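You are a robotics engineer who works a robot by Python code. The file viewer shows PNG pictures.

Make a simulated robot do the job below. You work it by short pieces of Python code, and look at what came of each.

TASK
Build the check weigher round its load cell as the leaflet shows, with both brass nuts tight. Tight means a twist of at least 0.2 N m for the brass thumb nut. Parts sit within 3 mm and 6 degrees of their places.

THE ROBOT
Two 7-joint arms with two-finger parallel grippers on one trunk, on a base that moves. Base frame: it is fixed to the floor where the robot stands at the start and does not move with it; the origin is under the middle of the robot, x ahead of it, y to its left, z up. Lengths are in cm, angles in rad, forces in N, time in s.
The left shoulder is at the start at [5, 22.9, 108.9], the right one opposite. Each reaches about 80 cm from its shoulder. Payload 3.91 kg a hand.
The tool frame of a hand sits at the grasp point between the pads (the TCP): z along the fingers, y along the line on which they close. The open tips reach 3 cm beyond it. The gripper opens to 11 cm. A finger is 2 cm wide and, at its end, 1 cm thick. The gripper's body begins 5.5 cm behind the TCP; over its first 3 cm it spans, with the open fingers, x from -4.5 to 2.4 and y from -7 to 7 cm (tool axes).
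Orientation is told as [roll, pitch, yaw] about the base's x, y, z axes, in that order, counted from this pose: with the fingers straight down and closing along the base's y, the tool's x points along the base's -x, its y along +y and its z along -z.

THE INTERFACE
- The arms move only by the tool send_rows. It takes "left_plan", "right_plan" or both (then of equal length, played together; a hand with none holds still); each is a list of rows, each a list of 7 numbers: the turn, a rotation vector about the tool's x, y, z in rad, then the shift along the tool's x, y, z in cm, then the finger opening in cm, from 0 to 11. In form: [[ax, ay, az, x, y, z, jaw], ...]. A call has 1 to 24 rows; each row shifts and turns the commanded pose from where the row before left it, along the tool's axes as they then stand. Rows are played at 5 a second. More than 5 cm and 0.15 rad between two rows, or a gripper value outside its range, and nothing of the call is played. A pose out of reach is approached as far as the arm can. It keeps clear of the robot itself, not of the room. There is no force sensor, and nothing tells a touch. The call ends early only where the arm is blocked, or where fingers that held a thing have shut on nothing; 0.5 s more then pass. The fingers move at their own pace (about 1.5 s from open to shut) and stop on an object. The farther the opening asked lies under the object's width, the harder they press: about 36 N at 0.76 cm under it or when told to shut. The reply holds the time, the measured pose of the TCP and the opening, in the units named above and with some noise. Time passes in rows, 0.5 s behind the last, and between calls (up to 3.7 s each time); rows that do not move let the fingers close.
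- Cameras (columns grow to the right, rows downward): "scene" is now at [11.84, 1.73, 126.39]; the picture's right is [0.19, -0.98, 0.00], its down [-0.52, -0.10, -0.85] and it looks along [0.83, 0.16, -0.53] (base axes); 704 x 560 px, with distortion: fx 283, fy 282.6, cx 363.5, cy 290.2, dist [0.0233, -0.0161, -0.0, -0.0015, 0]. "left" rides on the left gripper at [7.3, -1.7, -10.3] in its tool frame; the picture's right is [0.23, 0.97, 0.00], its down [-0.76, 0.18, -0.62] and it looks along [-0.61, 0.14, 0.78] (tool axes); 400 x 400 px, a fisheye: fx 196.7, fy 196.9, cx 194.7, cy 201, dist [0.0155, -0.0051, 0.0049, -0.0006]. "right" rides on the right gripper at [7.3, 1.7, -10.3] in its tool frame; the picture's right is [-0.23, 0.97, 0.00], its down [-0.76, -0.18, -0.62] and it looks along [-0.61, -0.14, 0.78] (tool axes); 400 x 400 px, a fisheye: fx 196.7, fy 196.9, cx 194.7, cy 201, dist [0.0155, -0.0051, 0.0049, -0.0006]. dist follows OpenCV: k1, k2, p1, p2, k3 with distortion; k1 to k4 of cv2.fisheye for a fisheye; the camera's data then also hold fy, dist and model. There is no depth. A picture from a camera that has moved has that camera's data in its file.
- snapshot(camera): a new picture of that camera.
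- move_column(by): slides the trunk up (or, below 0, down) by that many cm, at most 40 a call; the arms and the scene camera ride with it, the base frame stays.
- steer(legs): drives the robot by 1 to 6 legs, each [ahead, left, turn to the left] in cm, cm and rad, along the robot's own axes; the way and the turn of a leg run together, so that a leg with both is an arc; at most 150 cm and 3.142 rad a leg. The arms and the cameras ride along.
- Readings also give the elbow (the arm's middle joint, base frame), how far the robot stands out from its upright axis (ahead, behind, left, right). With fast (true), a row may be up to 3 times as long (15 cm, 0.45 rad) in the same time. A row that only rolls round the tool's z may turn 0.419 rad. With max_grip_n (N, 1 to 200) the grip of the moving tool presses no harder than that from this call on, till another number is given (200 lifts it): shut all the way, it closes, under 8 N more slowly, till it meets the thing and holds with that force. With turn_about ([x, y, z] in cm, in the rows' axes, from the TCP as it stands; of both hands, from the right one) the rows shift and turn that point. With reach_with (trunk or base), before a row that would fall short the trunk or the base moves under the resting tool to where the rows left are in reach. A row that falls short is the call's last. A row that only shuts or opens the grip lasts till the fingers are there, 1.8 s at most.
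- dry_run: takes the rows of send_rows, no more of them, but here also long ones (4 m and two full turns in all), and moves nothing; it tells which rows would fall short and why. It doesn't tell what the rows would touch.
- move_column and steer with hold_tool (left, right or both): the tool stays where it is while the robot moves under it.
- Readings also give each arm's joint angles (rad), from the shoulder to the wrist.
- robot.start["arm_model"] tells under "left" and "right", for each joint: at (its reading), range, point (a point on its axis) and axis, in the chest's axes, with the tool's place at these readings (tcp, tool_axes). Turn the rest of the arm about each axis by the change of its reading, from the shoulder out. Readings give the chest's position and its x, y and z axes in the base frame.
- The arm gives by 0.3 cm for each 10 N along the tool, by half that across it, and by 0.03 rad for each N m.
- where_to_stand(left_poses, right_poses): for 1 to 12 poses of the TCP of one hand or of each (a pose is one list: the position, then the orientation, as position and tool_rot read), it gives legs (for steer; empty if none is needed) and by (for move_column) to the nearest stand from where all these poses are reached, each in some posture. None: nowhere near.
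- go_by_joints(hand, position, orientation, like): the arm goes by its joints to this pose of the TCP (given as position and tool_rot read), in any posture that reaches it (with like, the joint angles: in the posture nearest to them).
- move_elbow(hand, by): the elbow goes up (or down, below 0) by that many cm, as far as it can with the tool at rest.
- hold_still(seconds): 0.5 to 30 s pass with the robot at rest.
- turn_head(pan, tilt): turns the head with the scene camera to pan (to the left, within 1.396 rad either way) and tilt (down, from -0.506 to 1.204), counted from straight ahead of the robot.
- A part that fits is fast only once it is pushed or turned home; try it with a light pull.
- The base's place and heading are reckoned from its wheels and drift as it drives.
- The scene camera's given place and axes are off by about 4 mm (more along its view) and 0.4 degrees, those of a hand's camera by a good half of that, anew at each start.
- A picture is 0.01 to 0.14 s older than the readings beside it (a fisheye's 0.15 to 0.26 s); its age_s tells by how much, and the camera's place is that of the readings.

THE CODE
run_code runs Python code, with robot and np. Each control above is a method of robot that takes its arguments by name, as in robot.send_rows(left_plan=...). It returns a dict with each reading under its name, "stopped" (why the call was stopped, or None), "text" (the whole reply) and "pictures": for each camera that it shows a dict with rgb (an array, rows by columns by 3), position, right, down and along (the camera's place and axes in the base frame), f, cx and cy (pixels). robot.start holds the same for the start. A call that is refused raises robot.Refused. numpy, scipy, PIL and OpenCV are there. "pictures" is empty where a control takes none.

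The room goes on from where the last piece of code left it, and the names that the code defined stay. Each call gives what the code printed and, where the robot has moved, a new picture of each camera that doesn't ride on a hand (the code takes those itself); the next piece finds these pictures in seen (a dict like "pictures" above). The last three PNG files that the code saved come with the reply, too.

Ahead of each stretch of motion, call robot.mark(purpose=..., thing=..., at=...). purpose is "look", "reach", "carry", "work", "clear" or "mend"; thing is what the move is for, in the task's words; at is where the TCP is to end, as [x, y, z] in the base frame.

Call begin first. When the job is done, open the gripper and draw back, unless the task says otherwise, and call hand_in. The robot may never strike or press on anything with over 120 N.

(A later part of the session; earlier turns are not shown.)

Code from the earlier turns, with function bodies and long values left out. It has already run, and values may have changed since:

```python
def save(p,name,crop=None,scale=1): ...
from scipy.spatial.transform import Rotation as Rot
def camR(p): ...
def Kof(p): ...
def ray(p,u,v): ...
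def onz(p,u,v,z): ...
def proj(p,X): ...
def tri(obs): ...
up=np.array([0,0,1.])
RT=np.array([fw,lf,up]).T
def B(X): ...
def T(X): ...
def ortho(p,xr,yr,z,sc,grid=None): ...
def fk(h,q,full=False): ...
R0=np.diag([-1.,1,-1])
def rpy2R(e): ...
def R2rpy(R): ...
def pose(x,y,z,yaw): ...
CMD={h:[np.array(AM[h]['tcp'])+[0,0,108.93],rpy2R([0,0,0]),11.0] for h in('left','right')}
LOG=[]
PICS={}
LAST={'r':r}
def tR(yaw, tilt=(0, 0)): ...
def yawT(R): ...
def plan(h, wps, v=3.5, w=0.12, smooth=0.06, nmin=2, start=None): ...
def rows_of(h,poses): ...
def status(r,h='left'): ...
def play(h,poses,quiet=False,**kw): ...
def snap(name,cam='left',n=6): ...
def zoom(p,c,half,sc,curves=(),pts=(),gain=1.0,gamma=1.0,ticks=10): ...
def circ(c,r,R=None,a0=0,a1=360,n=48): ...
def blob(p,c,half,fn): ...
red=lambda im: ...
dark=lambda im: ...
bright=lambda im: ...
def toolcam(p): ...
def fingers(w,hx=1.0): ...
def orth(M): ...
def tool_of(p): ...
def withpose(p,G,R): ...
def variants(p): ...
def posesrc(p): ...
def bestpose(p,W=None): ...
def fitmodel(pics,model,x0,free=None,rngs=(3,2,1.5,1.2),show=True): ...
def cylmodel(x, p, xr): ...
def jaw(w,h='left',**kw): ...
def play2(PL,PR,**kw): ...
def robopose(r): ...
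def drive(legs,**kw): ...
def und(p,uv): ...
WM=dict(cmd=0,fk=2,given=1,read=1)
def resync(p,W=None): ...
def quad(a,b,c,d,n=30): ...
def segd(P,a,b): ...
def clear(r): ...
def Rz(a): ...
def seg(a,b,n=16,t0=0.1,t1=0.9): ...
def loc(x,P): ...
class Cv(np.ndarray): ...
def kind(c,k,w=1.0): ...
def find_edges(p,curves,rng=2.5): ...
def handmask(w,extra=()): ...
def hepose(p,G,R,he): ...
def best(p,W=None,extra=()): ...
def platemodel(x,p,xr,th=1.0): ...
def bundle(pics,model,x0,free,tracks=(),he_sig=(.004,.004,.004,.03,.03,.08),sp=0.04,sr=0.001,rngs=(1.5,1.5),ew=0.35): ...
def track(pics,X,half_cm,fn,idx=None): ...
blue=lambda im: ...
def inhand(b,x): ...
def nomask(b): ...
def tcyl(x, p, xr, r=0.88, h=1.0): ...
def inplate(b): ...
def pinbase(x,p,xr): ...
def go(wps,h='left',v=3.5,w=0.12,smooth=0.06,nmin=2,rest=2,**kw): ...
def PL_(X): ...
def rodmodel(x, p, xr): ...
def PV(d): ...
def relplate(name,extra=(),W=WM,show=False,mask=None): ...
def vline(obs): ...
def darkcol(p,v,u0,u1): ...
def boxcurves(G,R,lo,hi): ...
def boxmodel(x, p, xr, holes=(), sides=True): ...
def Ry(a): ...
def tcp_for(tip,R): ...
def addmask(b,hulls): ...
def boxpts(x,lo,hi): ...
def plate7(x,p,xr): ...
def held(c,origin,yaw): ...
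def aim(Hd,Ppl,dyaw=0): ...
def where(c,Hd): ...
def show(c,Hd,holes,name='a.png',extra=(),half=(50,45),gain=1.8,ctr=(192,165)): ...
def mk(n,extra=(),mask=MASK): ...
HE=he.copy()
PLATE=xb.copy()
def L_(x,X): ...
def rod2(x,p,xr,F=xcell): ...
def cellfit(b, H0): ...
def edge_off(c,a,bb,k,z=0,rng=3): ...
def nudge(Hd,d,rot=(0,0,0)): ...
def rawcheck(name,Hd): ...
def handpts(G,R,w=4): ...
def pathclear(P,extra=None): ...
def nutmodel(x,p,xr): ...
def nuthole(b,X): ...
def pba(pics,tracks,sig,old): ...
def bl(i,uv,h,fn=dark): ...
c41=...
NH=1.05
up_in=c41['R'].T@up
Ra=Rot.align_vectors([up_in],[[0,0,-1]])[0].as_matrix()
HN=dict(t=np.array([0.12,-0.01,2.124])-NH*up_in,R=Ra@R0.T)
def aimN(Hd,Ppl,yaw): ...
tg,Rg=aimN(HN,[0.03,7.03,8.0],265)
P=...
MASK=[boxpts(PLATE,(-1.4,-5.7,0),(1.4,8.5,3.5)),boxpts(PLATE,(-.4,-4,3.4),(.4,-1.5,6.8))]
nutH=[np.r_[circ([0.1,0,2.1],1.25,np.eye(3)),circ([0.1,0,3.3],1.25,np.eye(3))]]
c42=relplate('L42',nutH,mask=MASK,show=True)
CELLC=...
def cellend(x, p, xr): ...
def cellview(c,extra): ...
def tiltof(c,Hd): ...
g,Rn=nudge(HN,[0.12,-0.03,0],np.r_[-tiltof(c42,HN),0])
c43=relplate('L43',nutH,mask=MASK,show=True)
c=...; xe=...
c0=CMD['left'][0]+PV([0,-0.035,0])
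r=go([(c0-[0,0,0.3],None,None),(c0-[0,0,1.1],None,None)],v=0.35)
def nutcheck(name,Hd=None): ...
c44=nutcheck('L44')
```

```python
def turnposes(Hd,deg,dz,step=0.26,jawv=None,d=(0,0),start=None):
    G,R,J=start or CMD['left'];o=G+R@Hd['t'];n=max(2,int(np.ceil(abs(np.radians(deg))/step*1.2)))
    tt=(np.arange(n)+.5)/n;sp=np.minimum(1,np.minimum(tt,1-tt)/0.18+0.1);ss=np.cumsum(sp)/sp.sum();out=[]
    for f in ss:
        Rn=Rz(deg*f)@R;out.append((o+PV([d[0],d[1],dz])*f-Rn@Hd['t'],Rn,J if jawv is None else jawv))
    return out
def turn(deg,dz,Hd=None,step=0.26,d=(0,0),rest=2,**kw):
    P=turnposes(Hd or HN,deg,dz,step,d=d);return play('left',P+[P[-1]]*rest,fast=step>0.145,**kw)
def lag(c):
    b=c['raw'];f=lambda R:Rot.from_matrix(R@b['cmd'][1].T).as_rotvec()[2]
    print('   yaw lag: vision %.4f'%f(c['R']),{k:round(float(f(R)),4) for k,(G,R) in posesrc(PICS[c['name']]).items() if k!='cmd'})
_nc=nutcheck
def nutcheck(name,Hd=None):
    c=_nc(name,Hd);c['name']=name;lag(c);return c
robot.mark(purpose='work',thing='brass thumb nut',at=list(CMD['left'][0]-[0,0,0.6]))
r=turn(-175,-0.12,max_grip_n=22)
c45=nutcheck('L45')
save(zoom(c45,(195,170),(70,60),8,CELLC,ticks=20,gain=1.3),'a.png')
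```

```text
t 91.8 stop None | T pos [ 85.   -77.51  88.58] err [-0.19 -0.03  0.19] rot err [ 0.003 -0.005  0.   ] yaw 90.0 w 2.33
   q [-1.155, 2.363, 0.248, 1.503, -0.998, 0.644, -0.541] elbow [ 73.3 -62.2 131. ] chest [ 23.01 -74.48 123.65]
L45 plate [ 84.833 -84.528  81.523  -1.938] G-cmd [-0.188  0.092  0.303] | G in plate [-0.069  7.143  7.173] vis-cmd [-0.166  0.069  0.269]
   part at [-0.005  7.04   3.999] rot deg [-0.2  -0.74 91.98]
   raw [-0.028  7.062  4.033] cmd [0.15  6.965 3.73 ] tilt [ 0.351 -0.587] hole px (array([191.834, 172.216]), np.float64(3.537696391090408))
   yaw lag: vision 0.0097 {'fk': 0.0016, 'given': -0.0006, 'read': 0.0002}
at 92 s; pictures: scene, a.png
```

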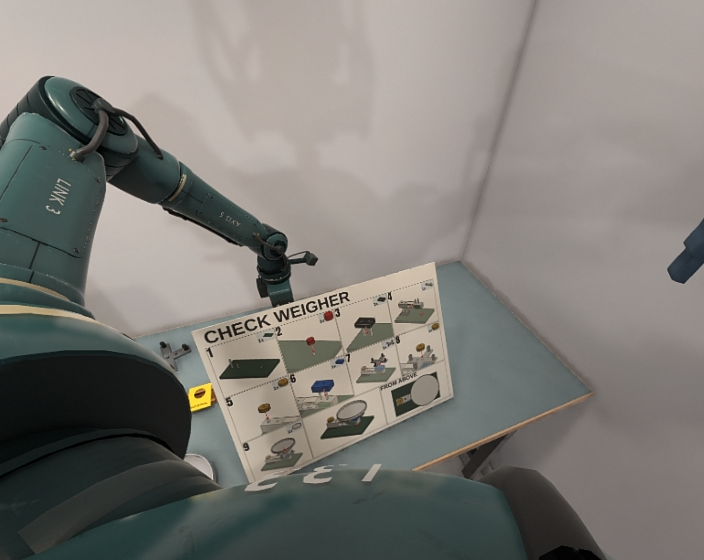

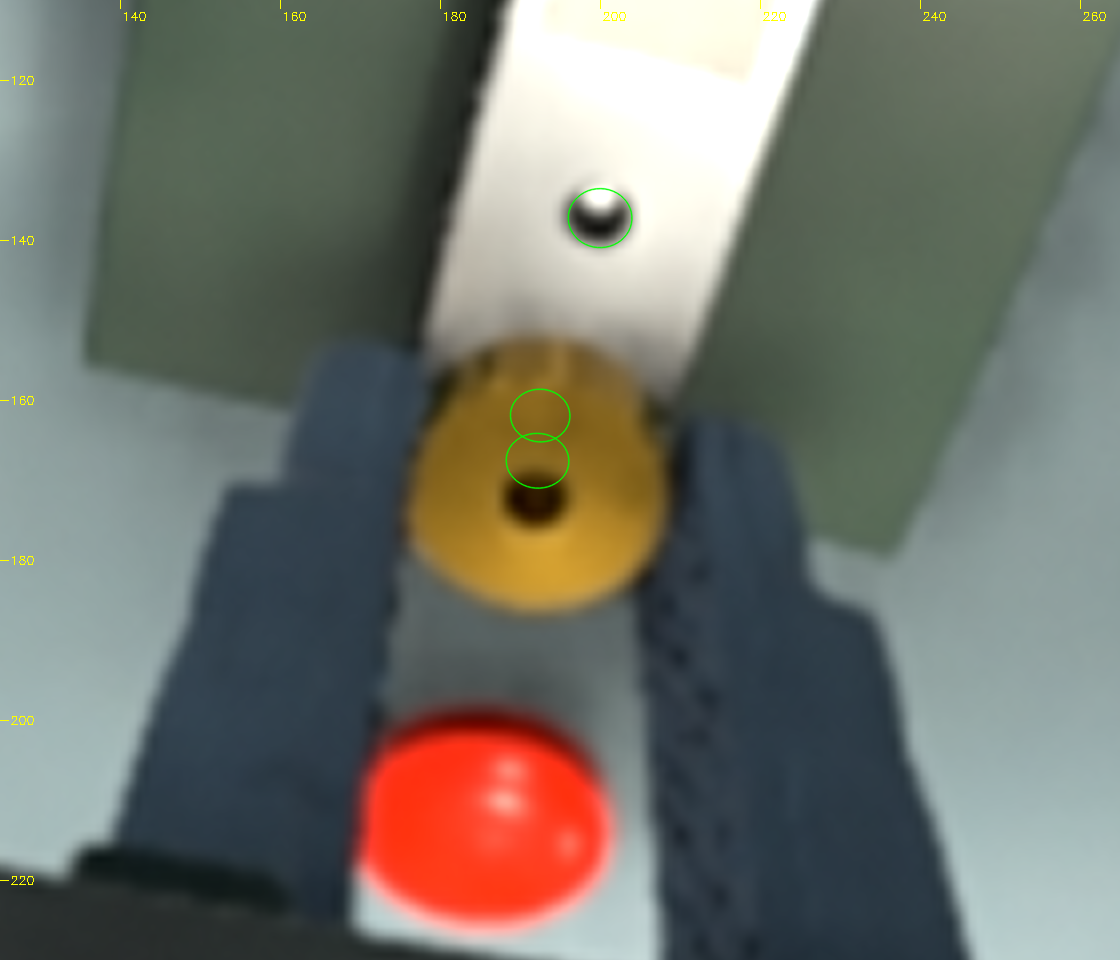

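```python
r=turn(-130,-0.06,d=(-0.03,0.03))
c46=nutcheck('L46')
save(c46,'a.png',scale=3)
def landmarks(b):
    o={}
    for n,X,h,fn in(('mush1',B([83.9,-68.8,81]),2.8,red),('mush2',B([80.1,-99.25,81]),2.8,red)):
        t=track([b],X,h,fn)
        if t: o[n]=T(onz(b,*t[0][1],81))[:2].round(2).tolist()
    print(o)
for c in(c45,c46): landmarks(c['raw'])
landmarks(best(PICS['L31'],WM));landmarks(best(PICS['L26'],WM))
```

```text
t 94.5 stop None | T pos [ 85.29 -77.64  88.73] err [-0.04 -0.04  0.4 ] rot err [-0.003 -0.001  0.006] yaw -39.7 w 2.33
   q [-1.152, 2.393, 0.206, 1.477, -0.862, 0.627, -2.911] elbow [ 73.2 -63.3 131.1] chest [ 23.   -74.41 123.36]
L46 plate [ 84.957 -84.594  81.37   -1.57 ] G-cmd [-0.123  0.08   0.333] | G in plate [0.056 7.08  7.296] vis-cmd [-0.18   0.123  0.452]
   part at [-0.056  7.107  4.122] rot deg [ -0.46  -0.2  -38.08]
   raw [0.002 7.066 4.003] cmd [0.12  6.995 3.67 ] tilt [-0.491 -0.037] hole px (array([191.866, 172.631]), np.float64(3.5353354969027655))
   yaw lag: vision 0.0085 {'fk': 0.007, 'given': 0.004, 'read': 0.0061}
{'mush1': [84.0, -68.39]}
{'mush1': [84.03, -68.4], 'mush2': [80.08, -99.37]}
{'mush1': [84.02, -68.55]}
{'mush1': [83.95, -68.46]}
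at 95 s; pictures: scene, a.png
```

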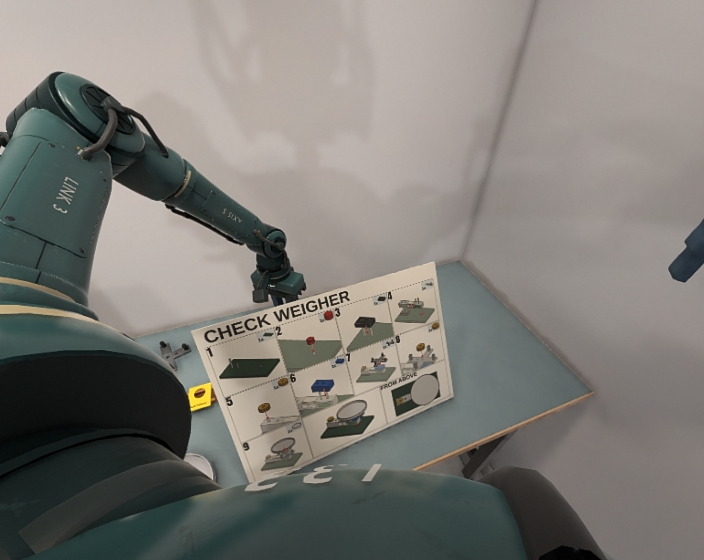

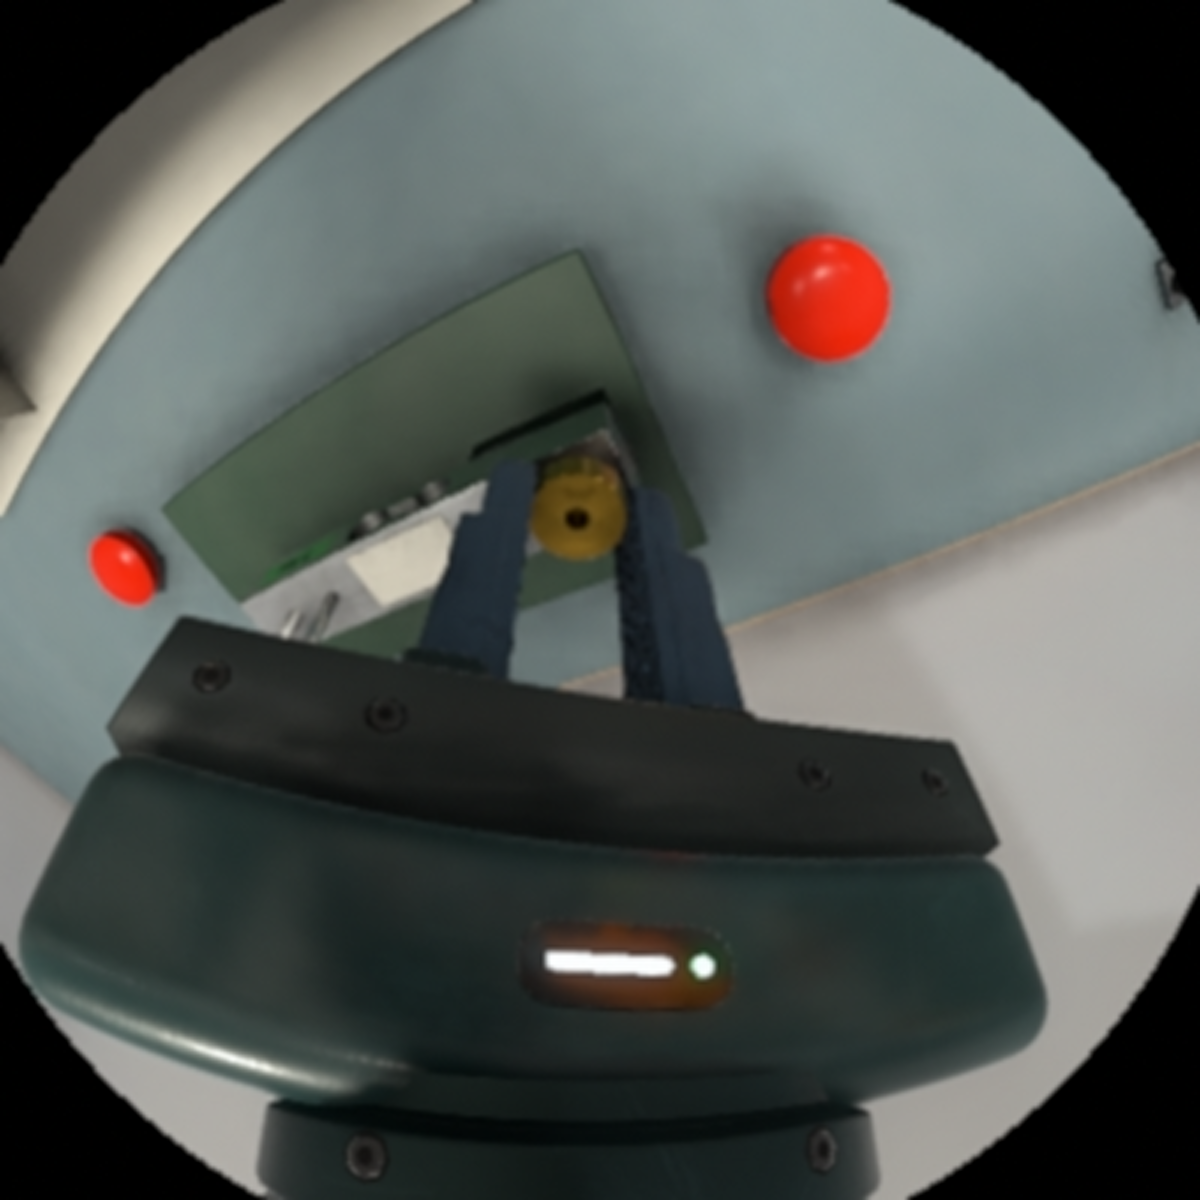

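```python
r=go([(CMD['left'][0]+[0,0,0.55],None,None)],v=0.4)
c47=nutcheck('L47')
save(np.hstack([zoom(c,(192,165),35,10,ticks=20,gain=1.6) for c in(c46,c47)]),'a.png')
```

```text
t 95.6 stop None | T pos [ 85.29 -77.64  88.74] err [-0.04 -0.04 -0.14] rot err [-0.003  0.001  0.006] yaw -39.7 w 2.33
   q [-1.161, 2.351, 0.262, 1.484, -0.949, 0.658, -2.862] elbow [ 73.3 -62.1 130.4] chest [ 23.17 -74.52 123.62]
L47 plate [ 84.961 -84.69   81.513  -1.5  ] G-cmd [-0.117 -0.007 -0.093] | G in plate [0.067 7.089 7.276] vis-cmd [-0.169  0.131 -0.118]
   part at [-0.047  7.112  4.102] rot deg [ -0.55  -0.18 -38.22]
   raw [0.008 6.975 4.127] cmd [0.12  6.995 4.22 ] tilt [-0.567  0.012] hole px (array([191.865, 172.628]), np.float64(3.536457592216672))
   yaw lag: vision 0.0061 {'fk': 0.005, 'given': 0.0032, 'read': 0.0061}
at 96 s; pictures: scene, a.png
```

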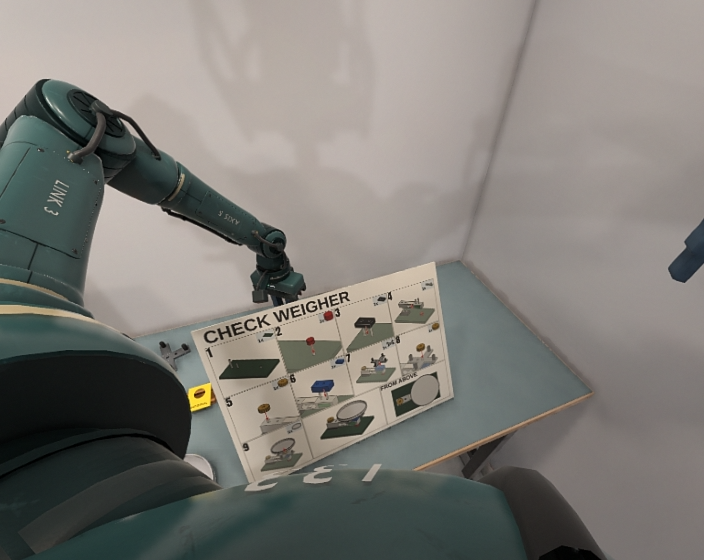

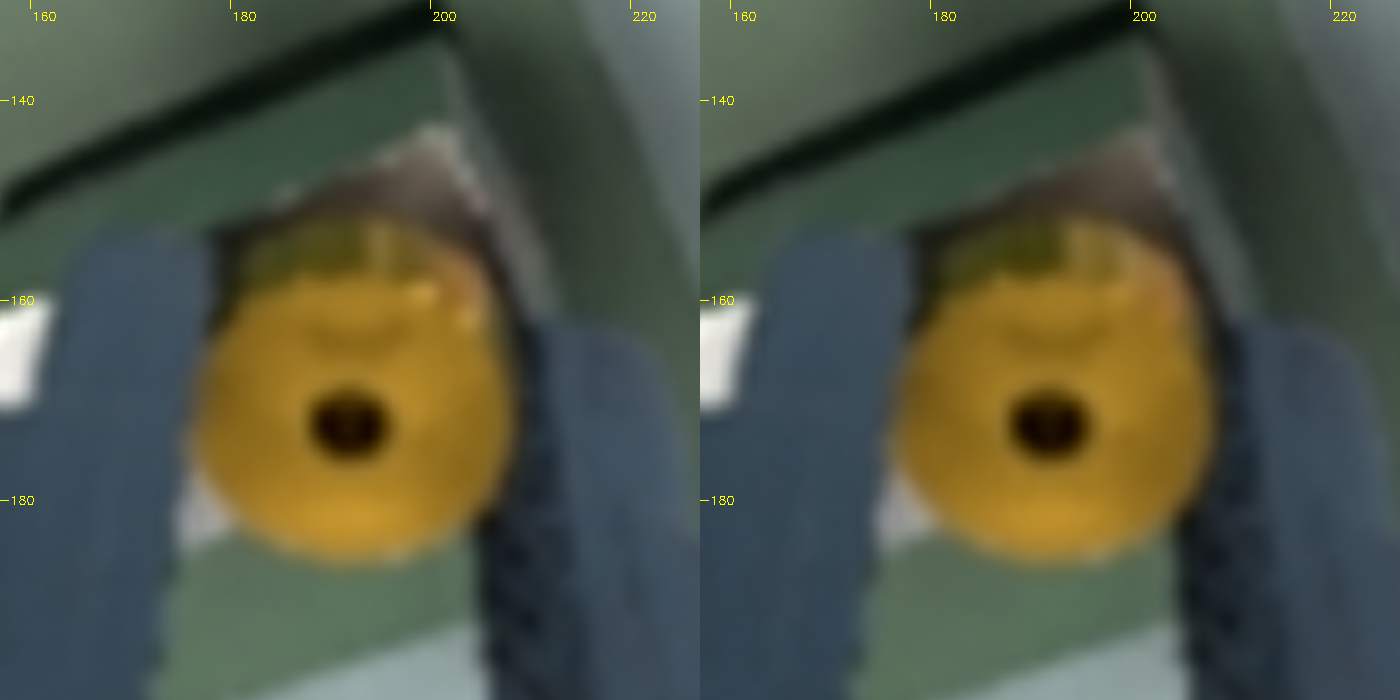

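```python
G,R,_=CMD['left']
r=play('left',[(G-[0,0,0.24],R,0.0),(G-[0,0,0.24],R,3.3)],quiet=True)
H0=dict(t=np.array([0,0,3.174]),R=R0.T.copy())
Rup=Rot.from_rotvec(B([0.002,0.004,0])).as_matrix()
def nutpose(yaw,z,xy): R=Rup@tR(yaw);return loc(PLATE,[xy[0],xy[1],z])-R@H0['t'],R
def sweep(y0,y1,z1,xy,jawv,step=0.3,rest=2,**kw):
    G,R,_=CMD['left'];n=max(2,int(np.ceil(abs(np.radians(y1-y0))/step*1.15)))
    tt=(np.arange(n)+.5)/n;sp=np.minimum(1,np.minimum(tt,1-tt)/0.14+0.12);ss=np.cumsum(sp)/sp.sum()
    g1,_=nutpose(y1,z1,xy);e=Rot.from_matrix(R@nutpose(y0,0,xy)[1].T).as_rotvec()
    P=[(G+(g1-G)*f,Rot.from_rotvec(e*(1-f)).as_matrix()@nutpose(y0+(y1-y0)*f,0,xy)[1],float(jawv)) for f in ss]
    return play('left',P+[P[-1]]*min(rest,24-n),fast=True,**kw)
XY1=(0.14,6.96)
r=sweep(-40,265,3.98,XY1,3.3,step=0.36,rest=3)
c48=nutcheck('L48',H0)
def nuttop(c,xy):
    uv=nuthole(c,c['G']+c['R']@[0,0,2.2]);d=ray(c,*uv);o=c['position'];A=loc(PLATE,[xy[0],xy[1],0])
    t=((A-o)[:2]@d[:2])/(d[:2]@d[:2]);return PL_(o+t*d)
print('nut top now',nuttop(c48,(0.02,7.036)),'before',nuttop(c44,(0.02,7.036)))
save(np.hstack([zoom(c,(192,165),35,10,ticks=20,gain=1.6) for c in(c44,c48)]),'a.png')
```

```text
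t 100.7 stop None | T pos [ 85.1  -77.51  88.75] err [-0.15  0.09  0.11] rot err [ 0.004 -0.008  0.001] yaw -94.9 w 3.34
   q [-1.138, 2.457, 0.133, 1.485, -0.775, 0.586, 2.374] elbow [ 72.7 -65.1 131.8] chest [ 23.01 -74.51 123.59]
L48 plate [ 84.807 -84.573  81.543  -1.525] G-cmd [-0.157  0.103  0.07 ] | G in plate [0.091 7.077 7.169] vis-cmd [-0.058  0.124  0.015]
   part at [0.099 7.091 3.995] rot deg [  0.31   0.11 -93.43]
   raw [0.001 7.067 4.05 ] cmd [0.14 6.96 3.98] tilt [ 0.26  -0.138] hole px (array([190.861, 174.848]), np.float64(2.970419919281456))
   yaw lag: vision 0.0024 {'fk': 0.0013, 'given': -0.0007, 'read': 0.001}
nut top now [0.041 7.039 5.161] before [0.024 7.037 5.13 ]
at 101 s; pictures: scene, a.png
```

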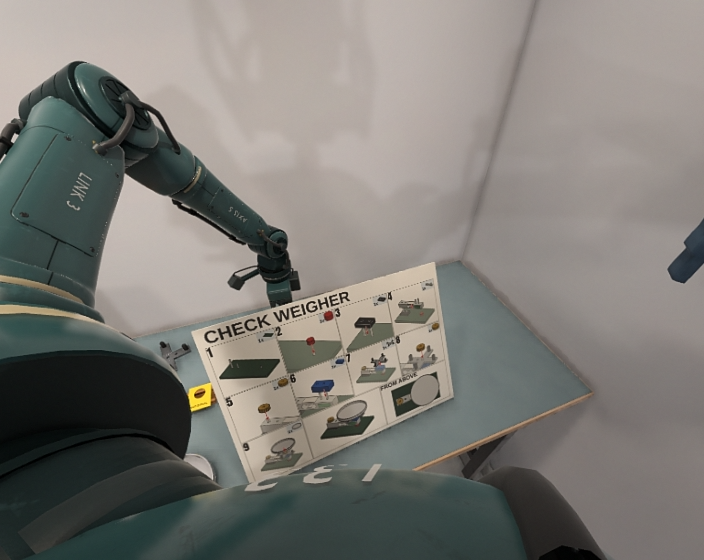

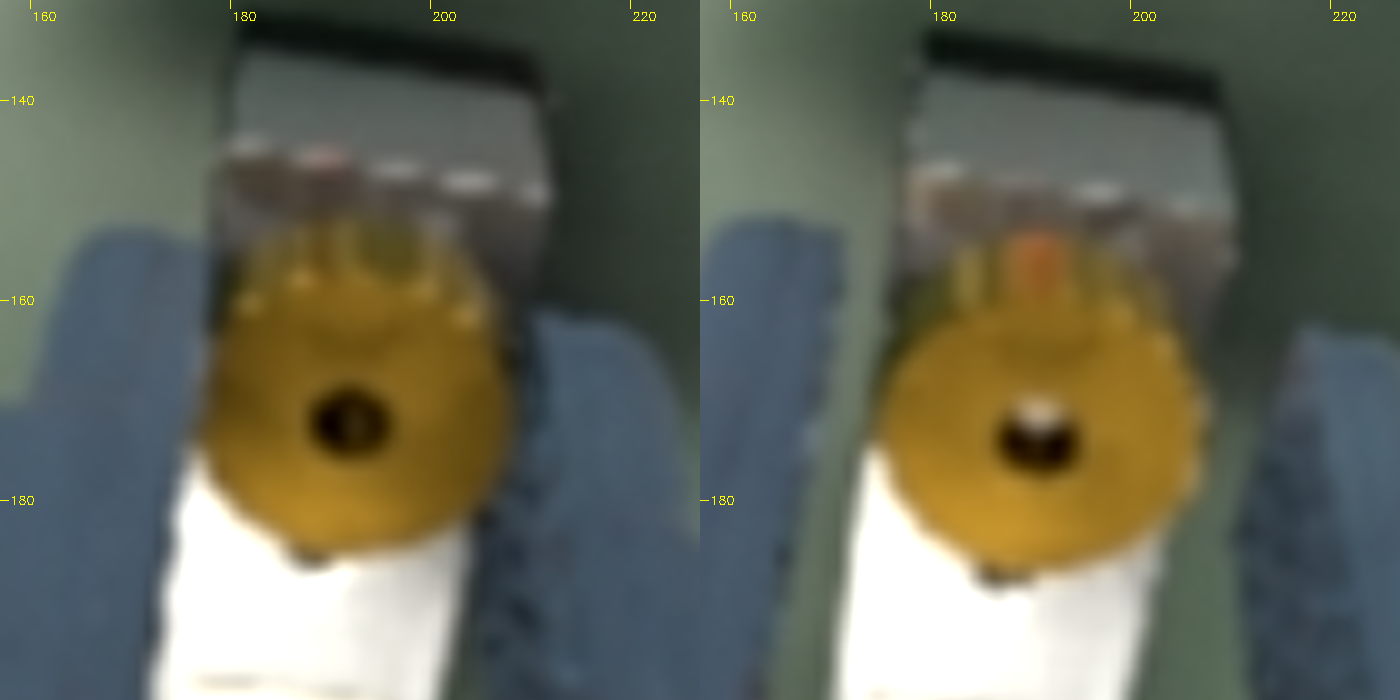

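```python
def rimz(c,xy,z0=5.1):
    def m(x,p,xr):
        cen=loc(PLATE,x[:3]);d=T(p['position']-cen);a=np.degrees(np.arctan2(d[1],d[0]));return [circ(cen,1.2,a0=a+125,a1=a+235,n=30),circ(cen,1.2,a0=a-50,a1=a+50,n=20)]
    return fitmodel([nomask(c)],m,[xy[0],xy[1],z0],free=[2],rngs=(2.5,1.5,1.2),show=False)[2]
print([round(rimz(c,(0.02,7.036)),3) for c in(c44,c45,c46,c47,c48)])
r=jaw(0,max_grip_n=22,quiet=True)
r=sweep(265,-40,3.8,XY1,0,step=0.3)
c49=nutcheck('L49',H0);print(rimz(c49,(0.02,7.036)))
save(np.hstack([zoom(c,(192,165),35,10,ticks=20,gain=1.6) for c in(c47,c49)]),'a.png')
```

```text
[np.float64(5.126), np.float64(5.111), np.float64(5.057), np.float64(5.048), np.float64(5.034)]
t 106.4 stop None | T pos [ 85.19 -77.42  88.64] err [-0.06  0.18  0.18] rot err [ 0.002 -0.006  0.   ] yaw -40.0 w 2.4
   q [-1.161, 2.384, 0.23, 1.484, -0.927, 0.642, -2.862] elbow [ 73.1 -62.9 130.6] chest [ 22.99 -74.5  123.55]
L49 plate [ 84.982 -84.605  81.347  -1.599] G-cmd [-0.164  0.135  0.122] | G in plate [-0.101  7.135  7.237] vis-cmd [-0.25   0.187  0.263]
   part at [-0.097  7.146  4.063] rot deg [  0.21  -0.01 -38.35]
   raw [-0.01   7.095  3.922] cmd [0.14 6.96 3.8 ] tilt [ 0.195 -0.075] hole px (array([191.55 , 174.416]), np.float64(3.313689761012835))
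   yaw lag: vision 0.0039 {'fk': 0.0014, 'given': 0.0005, 'read': 0.0001}
4.988221767498913
at 106 s; pictures: scene, a.png
```

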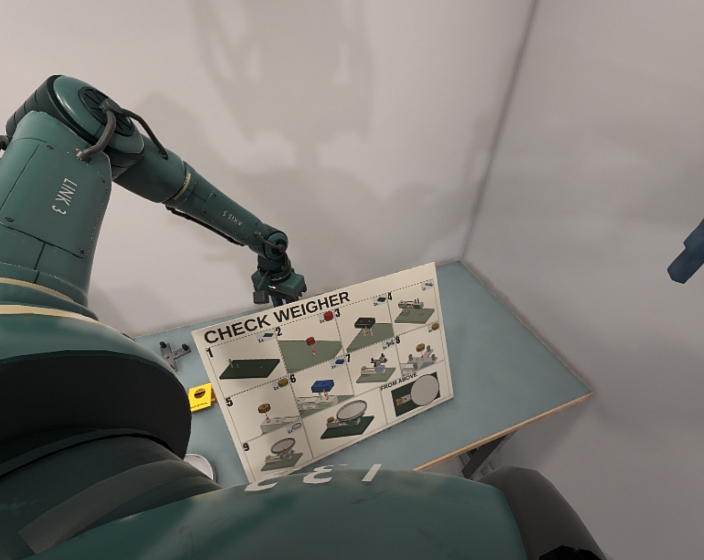

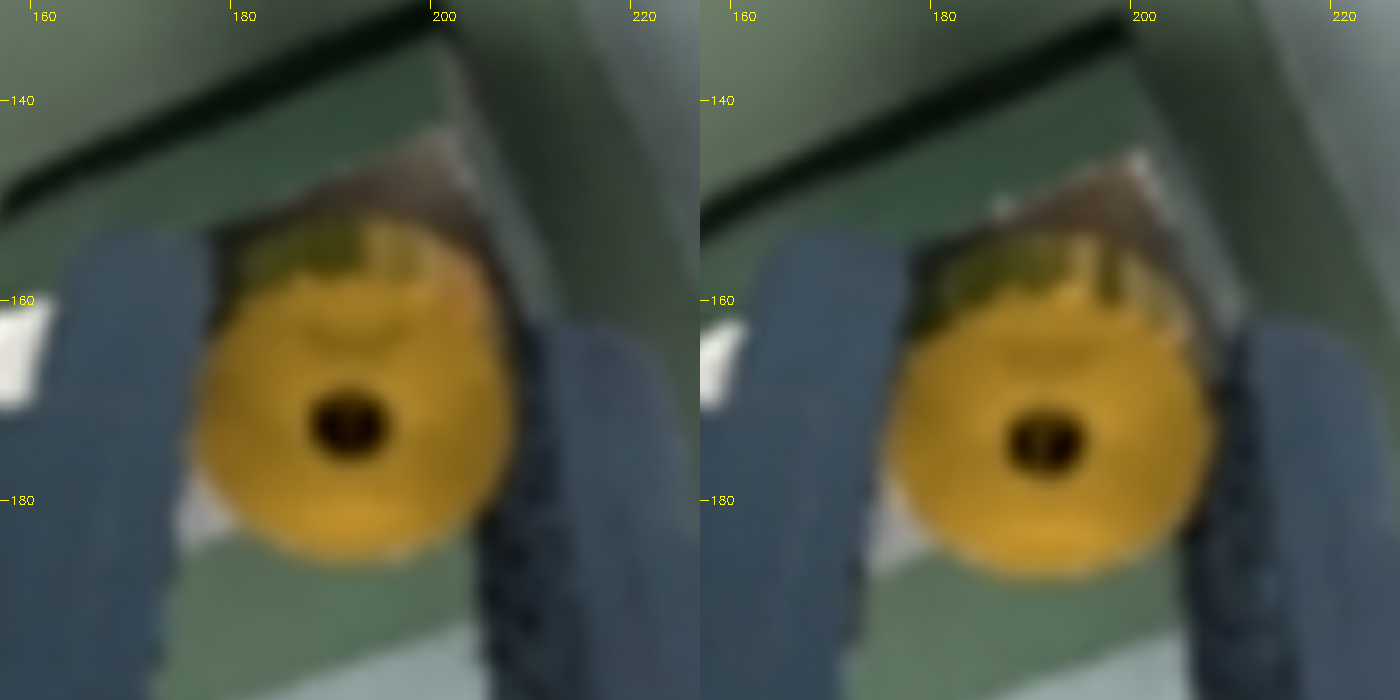

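```python
NS={'k':50}
def stroke(zc,xy,ref,y0=-40,y1=265,grip=12,dz=0.11,top=5.0,yend=None,openw=3.3):
    G,R,_=CMD['left'];g=nutpose(y0,zc,xy)[0]
    play('left',[(np.r_[G[:2],(G[2]+g[2])/2],R,openw)]*2,quiet=True)
    r=sweep(y0,y1,zc,xy,openw,step=0.38,rest=0,quiet=True)
    if r['stopped']: return None
    r=jaw(0,max_grip_n=grip,quiet=True)
    NS['k']+=1;ca=relplate('N%d'%NS['k'],nutH,mask=MASK);za=rimz(ca,ref,top)
    r=sweep(y1,y0 if yend is None else yend,zc-dz,xy,0,step=0.32)
    NS['k']+=1;cb=nutcheck('N%d'%NS['k'],H0);print('== top before %.3f after %.3f'%(za,rimz(cb,ref,top)));return ca,cb
s3=stroke(3.95,XY1,(0.02,7.036),top=4.9)
s4=stroke(3.865,XY1,(0.02,7.036),top=4.8)
save(np.vstack([np.hstack([zoom(c,(192,165),35,8,ticks=20,gain=1.6) for c in s_]) for s_ in(s3,s4)]),'a.png')
```

```text
N51 plate [ 84.913 -84.555  81.454  -1.406] G-cmd [-0.121  0.087 -0.076] | G in plate [0.036 7.04  7.082] vis-cmd [-0.114  0.089 -0.042]
t 116.6 stop None | T pos [ 85.13 -77.51  88.46] err [-0.11  0.1  -0.04] rot err [ 0.003 -0.004 -0.003] yaw -40.2 w 2.37
   q [-1.157, 2.407, 0.201, 1.48, -0.88, 0.623, -2.894] elbow [ 73.1 -63.8 131.1] chest [ 22.99 -74.51 123.5 ]
N52 plate [ 85.009 -84.65   81.318  -1.66 ] G-cmd [-0.111  0.065 -0.071] | G in plate [-0.082  7.111  7.113] vis-cmd [-0.231  0.163  0.099]
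   part at [-0.078  7.122  3.939] rot deg [  0.21  -0.01 -38.53]
   raw [0.044 7.026 3.769] cmd [0.14 6.96 3.84] tilt [ 0.19  -0.081] hole px (array([191.64 , 174.194]), np.float64(3.308612665911212))
   yaw lag: vision 0.0008 {'fk': -0.0034, 'given': -0.0035, 'read': -0.0029}
== top before 4.970 after 4.913
N53 plate [ 84.803 -84.606  81.464  -1.292] G-cmd [-0.223  0.059 -0.157] | G in plate [0.058 7.065 6.906] vis-cmd [-0.092  0.113 -0.133]
t 126.9 stop None | T pos [ 85.17 -77.46  88.28] err [-0.08  0.15 -0.14] rot err [-0.001 -0.002 -0.004] yaw -40.2 w 2.43
   q [-1.161, 2.407, 0.202, 1.478, -0.873, 0.623, -2.899] elbow [ 72.9 -63.5 131.2] chest [ 23.03 -74.51 123.5 ]
N54 plate [ 84.95  -84.605  81.371  -1.832] G-cmd [-0.148  0.142 -0.127] | G in plate [-0.082  7.144  6.92 ] vis-cmd [-0.23   0.196 -0.009]
   part at [-0.089  7.15   3.746] rot deg [  0.04   0.17 -38.36]
   raw [-0.006  7.098  3.628] cmd [0.14  6.96  3.755] tilt [0.095 0.14 ] hole px (array([191.678, 175.679]), np.float64(2.978558262273953))
   yaw lag: vision 0.0038 {'fk': -0.0021, 'given': -0.0052, 'read': -0.0039}
== top before 4.896 after 4.773
at 127 s; pictures: scene, a.png
```

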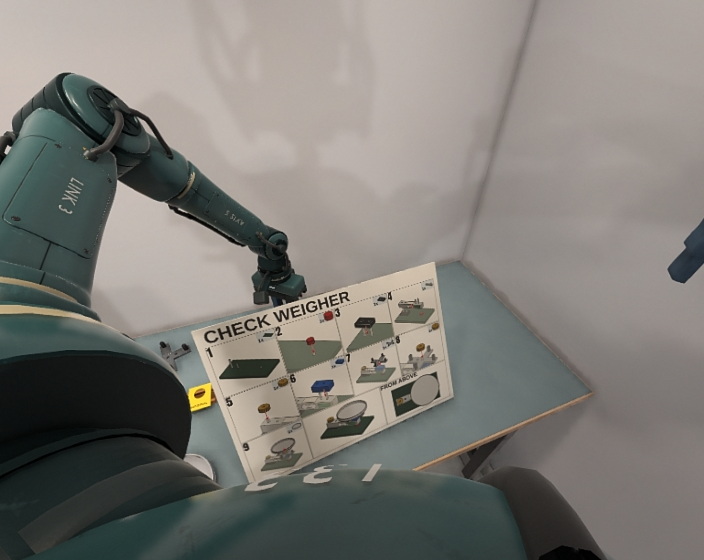

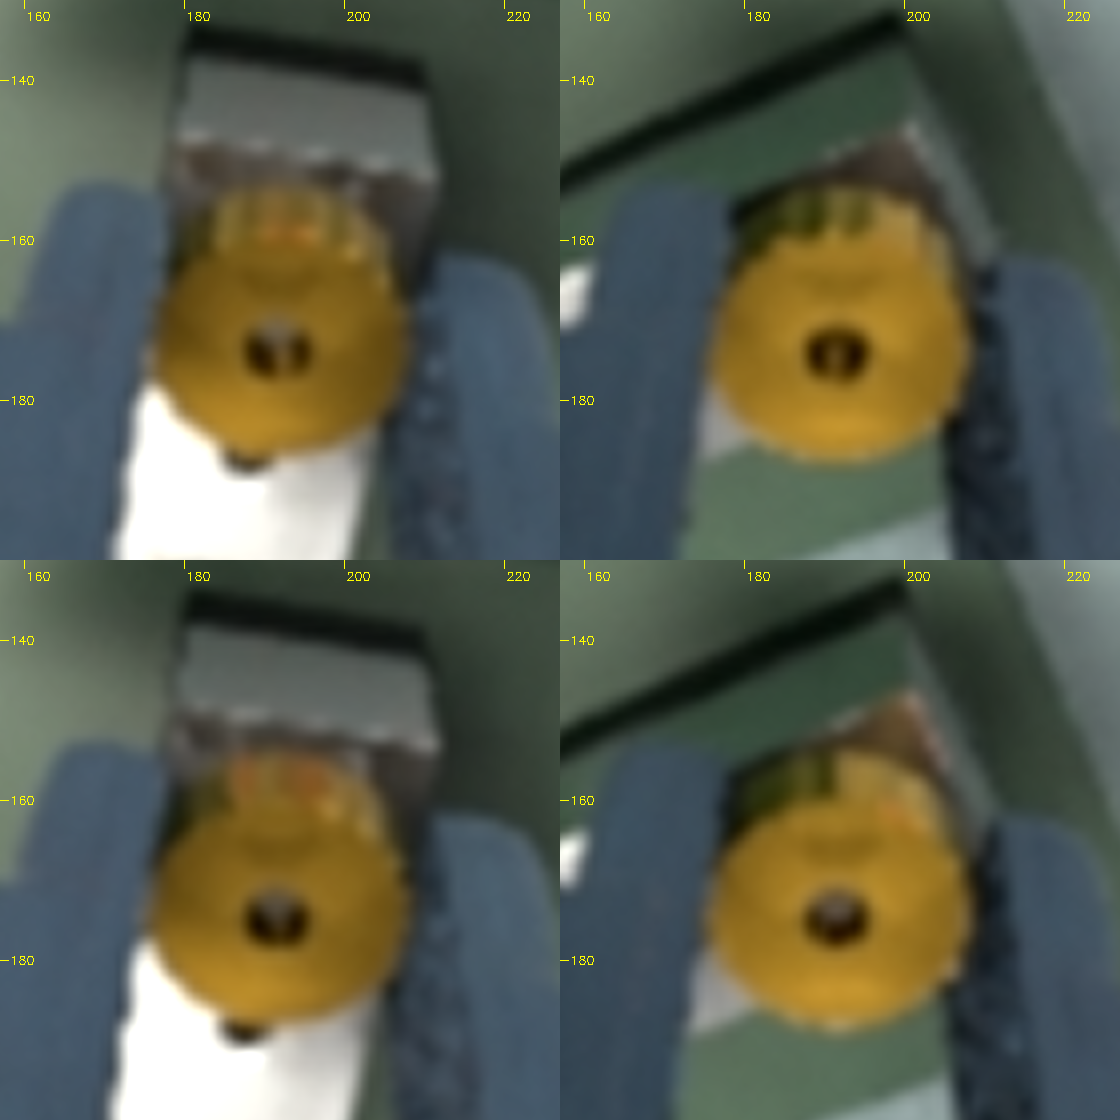

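```python
def rows_of(h,poses,ret=False):
    G,R=np.array(CMD[h][0]),CMD[h][1];rows=[]
    for q in poses:
        a=np.round(Rot.from_matrix(R.T@q[1]).as_rotvec(),3);d=np.round(R.T@(q[0]-G),2)
        rows.append([float(x) for x in list(a)+list(d)+[round(q[2],2)]]);G=G+R@d;R=R@Rot.from_rotvec(a).as_matrix()
    return (rows,[G,R,poses[-1][2]]) if ret else rows
def play(h,poses,quiet=False,**kw):
    for i in range(0,len(poses),24):
        rows,end=rows_of(h,poses[i:i+24],True)
        r=robot.send_rows(**{h+'_plan':rows},**kw)
        CMD[h]=end;LOG.append((h,list(end),r));LAST['r']=r
        if r['stopped']: print(r['text']);break
    if not quiet: status(r,h)
    return r
XY1=(0.14,6.93)
s5=stroke(3.96,XY1,(0.02,7.036),top=4.75,dz=0.1)
save(np.hstack([zoom(c,(192,165),35,9,ticks=20,gain=1.6) for c in s5]),'a.png')
```

```text
N55 plate [ 84.873 -84.586  81.464  -1.337] G-cmd [-0.176  0.074 -0.169] | G in plate [0.032 7.028 6.994] vis-cmd [-0.12   0.108 -0.144]
t 137.2 stop None | T pos [ 85.15 -77.47  88.48] err [-0.09  0.16 -0.05] rot err [-0.    -0.002  0.005] yaw -39.7 w 2.38
   q [-1.161, 2.395, 0.216, 1.48, -0.899, 0.634, -2.876] elbow [ 73.1 -63.  131.1] chest [ 23.1  -74.56 123.51]
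N56 plate [ 84.975 -84.633  81.367  -1.671] G-cmd [-0.094  0.092 -0.098] | G in plate [-0.031  7.091  7.062] vis-cmd [-0.181  0.173  0.023]
   part at [-0.038  7.099  3.888] rot deg [  0.09   0.15 -37.99]
   raw [0.052 7.019 3.766] cmd [0.141 6.929 3.865] tilt [0.128 0.114] hole px (array([191.573, 173.988]), np.float64(2.652311042519869))
   yaw lag: vision 0.0101 {'fk': 0.0058, 'given': 0.0067, 'read': 0.0051}
== top before 4.791 after 4.753
at 137 s; pictures: scene, a.png
```

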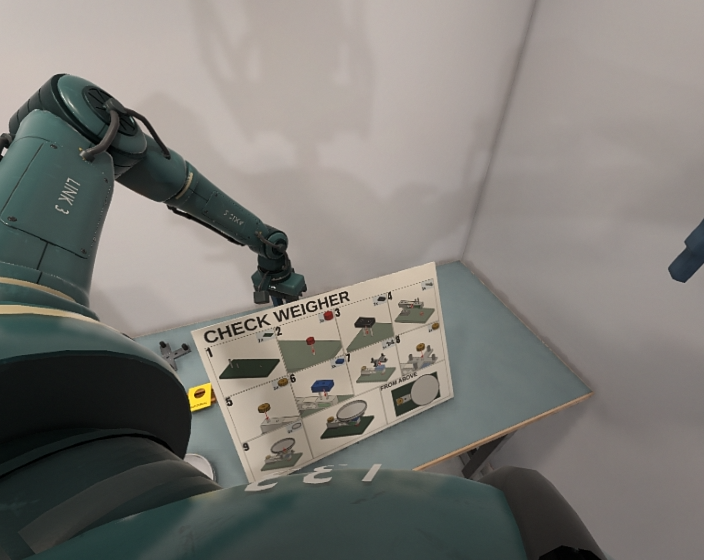

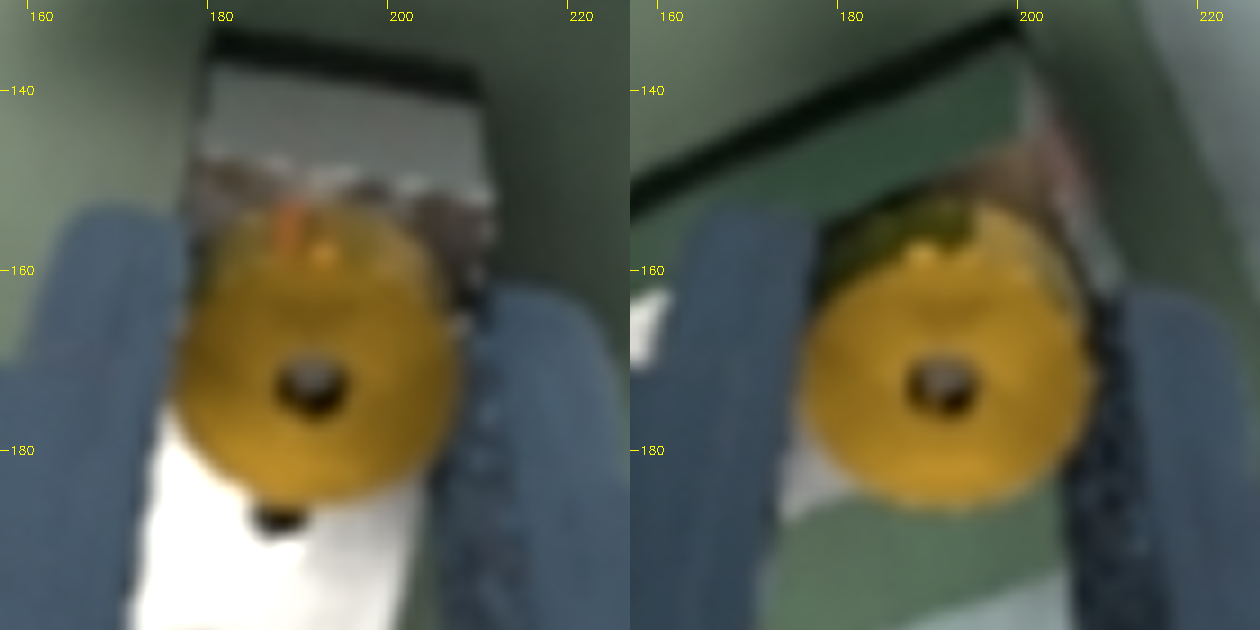

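```python
def visyaw(name,extra=None):
    p=PICS[name];b=hepose(p,p['cmd'][0]+BIAS,p['cmd'][1],HE);b['mask']=handmask(3.3,nutH)|handmask(2.4,nutH);addmask(b,MASK)
    x=fitmodel([b],platemodel,PLATE,free=range(4),rngs=(3,2,1.5,1.5),show=False);return np.radians(PLATE[3]-x[3])
BIAS=B([-0.15,0.1,-0.1])
for n in('N51','N52','N53','N54','N55','N56'):
    print(n,'%.4f'%visyaw(n),{k:round(float(Rot.from_matrix(R@PICS[n]['cmd'][1].T).as_rotvec()[2]),4) for k,(G,R) in posesrc(PICS[n]).items() if k!='cmd'},PICS[n]['r']['left_joint angles'][6])
r=jaw(3.3);snap('N57');print('%.4f'%visyaw('N57'))
```

```text
N51 0.0078 {'fk': 0.0067, 'given': 0.0039, 'read': 0.0061} 2.388
N52 -0.0007 {'fk': -0.0034, 'given': -0.0035, 'read': -0.0029} -2.894
N53 0.0060 {'fk': 0.0059, 'given': 0.0049, 'read': 0.0061} 2.398
N54 0.0030 {'fk': -0.0021, 'given': -0.0052, 'read': -0.0039} -2.899
N55 0.0055 {'fk': 0.0052, 'given': 0.0053, 'read': 0.0043} 2.393
N56 0.0088 {'fk': 0.0058, 'given': 0.0067, 'read': 0.0051} -2.876
t 137.8 stop None | T pos [ 85.15 -77.48  88.48] err [-0.1   0.16 -0.05] rot err [-0.    -0.002  0.005] yaw -39.7 w 3.31
   q [-1.161, 2.395, 0.218, 1.48, -0.899, 0.634, -2.876] elbow [ 73.1 -63.  131.1] chest [ 23.1  -74.56 123.51]
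0.0071
at 138 s; pictures: scene
```

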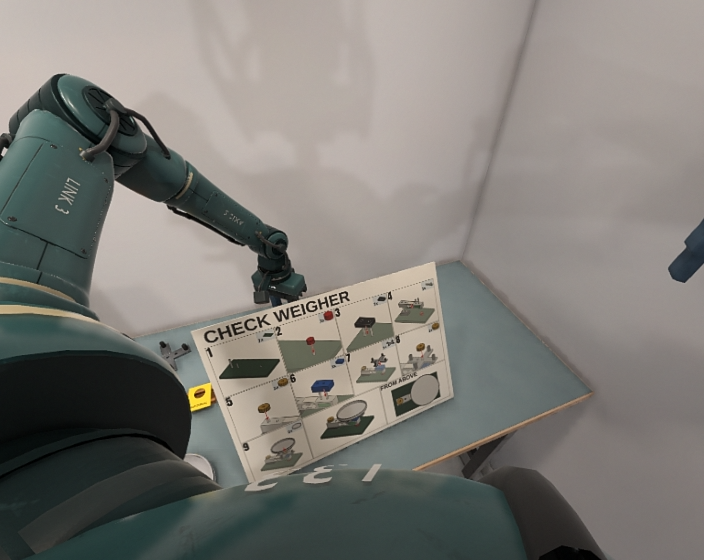

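```python
def readlag(name):
    S=posesrc(PICS[name]);return np.mean([Rot.from_matrix(S[k][1]@PICS[name]['cmd'][1].T).as_rotvec()[2] for k in('fk','given','read')])
def stroke(zc,xy,ref,y0=-40,y1=265,grip=12,dz=0.1,top=5.0,yend=None,openw=3.3):
    G,R,J=CMD['left']
    if J<1: play('left',[(G,R,openw)],quiet=True)
    r=sweep(y0,y1,zc,xy,openw,step=0.38,rest=0,quiet=True)
    if r['stopped']: return None
    r=jaw(0,max_grip_n=grip,quiet=True)
    NS['k']+=2;na='N%d'%NS['k'];ca=relplate(na,nutH,mask=MASK);za=rimz(ca,ref,top)
    r=sweep(y1,y0 if yend is None else yend,zc-dz,xy,0,step=0.32)
    NS['k']+=1;nb_='N%d'%NS['k'];cb=relplate(nb_,nutH,mask=MASK);zb=rimz(cb,ref,top)
    print('== top before %.3f after %.3f | lag read %.4f -> %.4f vision %.4f -> %.4f'%(za,zb,readlag(na),readlag(nb_),visyaw(na),visyaw(nb_)));return ca,cb,readlag(nb_)-readlag(na),za,zb
SS=[]
for zc,top in((3.89,4.68),(3.81,4.6)):
    s_=stroke(zc,XY1,(0.02,7.036),top=top);SS.append(s_)
    if s_ is None or s_[2]>0.0035 or abs(s_[1]['raw']['plate'][3]-PLATE[3])>1: break
save(np.vstack([np.hstack([zoom(c,(192,165),35,8,ticks=20,gain=1.6) for c in s_[:2]]) for s_ in SS]),'a.png')
```

```text
N58 plate [ 84.899 -84.601  81.567  -1.233] G-cmd [-0.128  0.1   -0.116] | G in plate [0.065 7.069 6.875] vis-cmd [-0.085  0.149 -0.194]
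t 147.5 stop None | T pos [ 85.25 -77.56  88.4 ] err [ 0.01  0.08 -0.06] rot err [-0.001  0.     0.001] yaw -39.9 w 2.34
   q [-1.159, 2.423, 0.185, 1.475, -0.843, 0.613, -2.913] elbow [ 72.9 -64.  131.5] chest [ 23.22 -74.46 123.47]
N59 plate [ 85.048 -84.615  81.361  -1.551] G-cmd [-0.005  0.09  -0.124] | G in plate [0.    7.072 6.972] vis-cmd [-0.15   0.153  0.003]
== top before 4.754 after 4.711 | lag read 0.0030 -> 0.0003 vision 0.0028 -> 0.0014
N61 plate [ 84.947 -84.546  81.462  -1.234] G-cmd [-0.101  0.052 -0.165] | G in plate [0.047 6.966 6.851] vis-cmd [-0.106  0.045 -0.138]
t 157.7 stop None | T pos [ 85.09 -77.61  88.18] err [-0.15  0.03 -0.2 ] rot err [-0.001 -0.005  0.003] yaw -39.8 w 2.32
   q [-1.159, 2.423, 0.18, 1.478, -0.84, 0.604, -2.911] elbow [ 73.1 -63.8 131.4] chest [ 23.21 -74.47 123.46]
N62 plate [ 85.028 -84.621  81.311  -1.54 ] G-cmd [-0.09   0.131 -0.182] | G in plate [-0.066  7.118  6.884] vis-cmd [-0.214  0.2   -0.004]
== top before 4.762 after 4.732 | lag read -0.0010 -> 0.0036 vision -0.0031 -> 0.0049
at 158 s; pictures: scene, a.png
```

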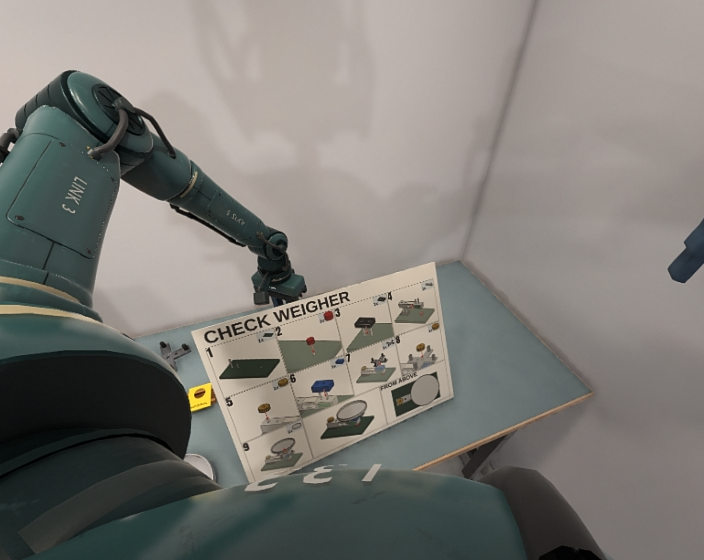

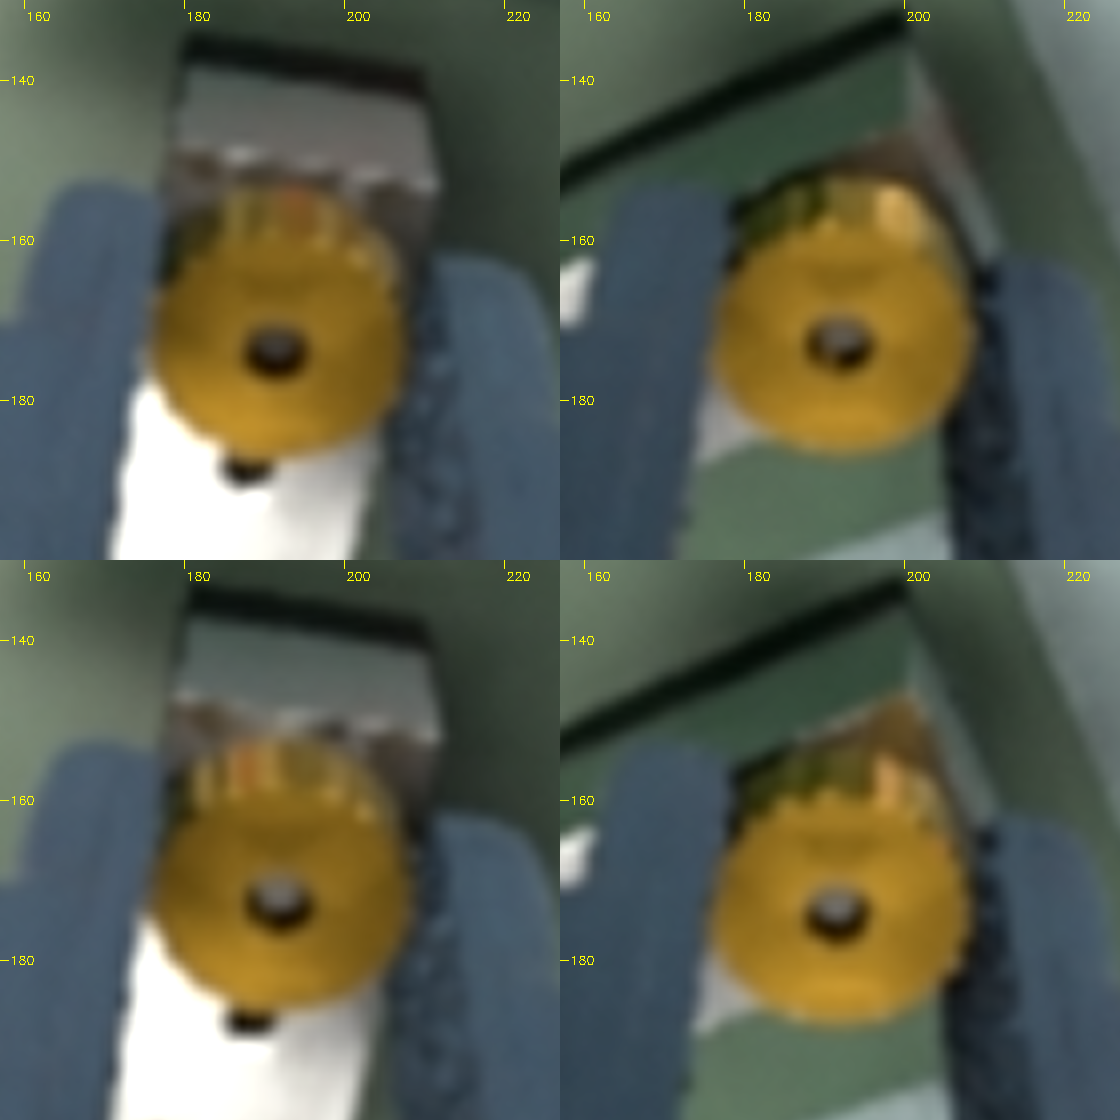

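```python
r=jaw(3.3);snap('N63');print('%.4f %.4f'%(visyaw('N63'),readlag('N63')))
r=sweep(-40,30,3.92,XY1,3.3,step=0.3,rest=0,quiet=True)
r=jaw(0,max_grip_n=28)
ca=relplate('N64',nutH,mask=MASK);print('%.4f %.4f'%(visyaw('N64'),readlag('N64')),rimz(ca,(0.02,7.036),4.75))
r=sweep(30,10,3.85,XY1,0,step=0.07,rest=1)
cb=relplate('N65',nutH,mask=MASK);print('%.4f %.4f'%(visyaw('N65'),readlag('N65')),rimz(cb,(0.02,7.036),4.75))
save(np.hstack([zoom(c,(192,168),25,14,ticks=20,gain=1.6) for c in(ca,cb)]),'a.png')
```

```text
t 158.3 stop None | T pos [ 85.09 -77.61  88.18] err [-0.15  0.03 -0.2 ] rot err [-0.001 -0.005  0.003] yaw -39.8 w 3.33
   q [-1.159, 2.423, 0.18, 1.478, -0.84, 0.604, -2.911] elbow [ 73.1 -63.8 131.4] chest [ 23.21 -74.47 123.46]
0.0053 0.0036
t 160.6 stop None | T pos [ 85.22 -77.52  88.58] err [-0.03  0.11 -0.01] rot err [ 0.006 -0.     0.006] yaw 30.4 w 2.32
   q [-1.154, 2.438, 0.164, 1.475, -0.81, 0.606, -1.705] elbow [ 72.9 -64.4 131.6] chest [ 23.21 -74.45 123.47]
N64 plate [ 84.953 -84.457  81.469  -1.488] G-cmd [-0.031  0.164 -0.157] | G in plate [0.079 6.99  6.962] vis-cmd [-0.074  0.07  -0.137]
0.0061 0.0052 4.727882739274798
t 162.1 stop None | T pos [ 85.16 -77.54  88.56] err [-0.08  0.1   0.04] rot err [-0.    -0.002  0.009] yaw 10.5 w 2.38
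   q [-1.159, 2.41, 0.199, 1.478, -0.869, 0.621, -2.018] elbow [ 73.1 -63.6 131. ] chest [ 23.19 -74.44 123.45]
N65 plate [ 84.931 -84.511  81.441  -3.114] G-cmd [-0.03   0.132 -0.106] | G in plate [-0.098  7.012  6.97 ] vis-cmd [-0.25   0.096 -0.058]
0.0370 0.0077 4.716219903895798
at 162 s; pictures: scene, a.png
```

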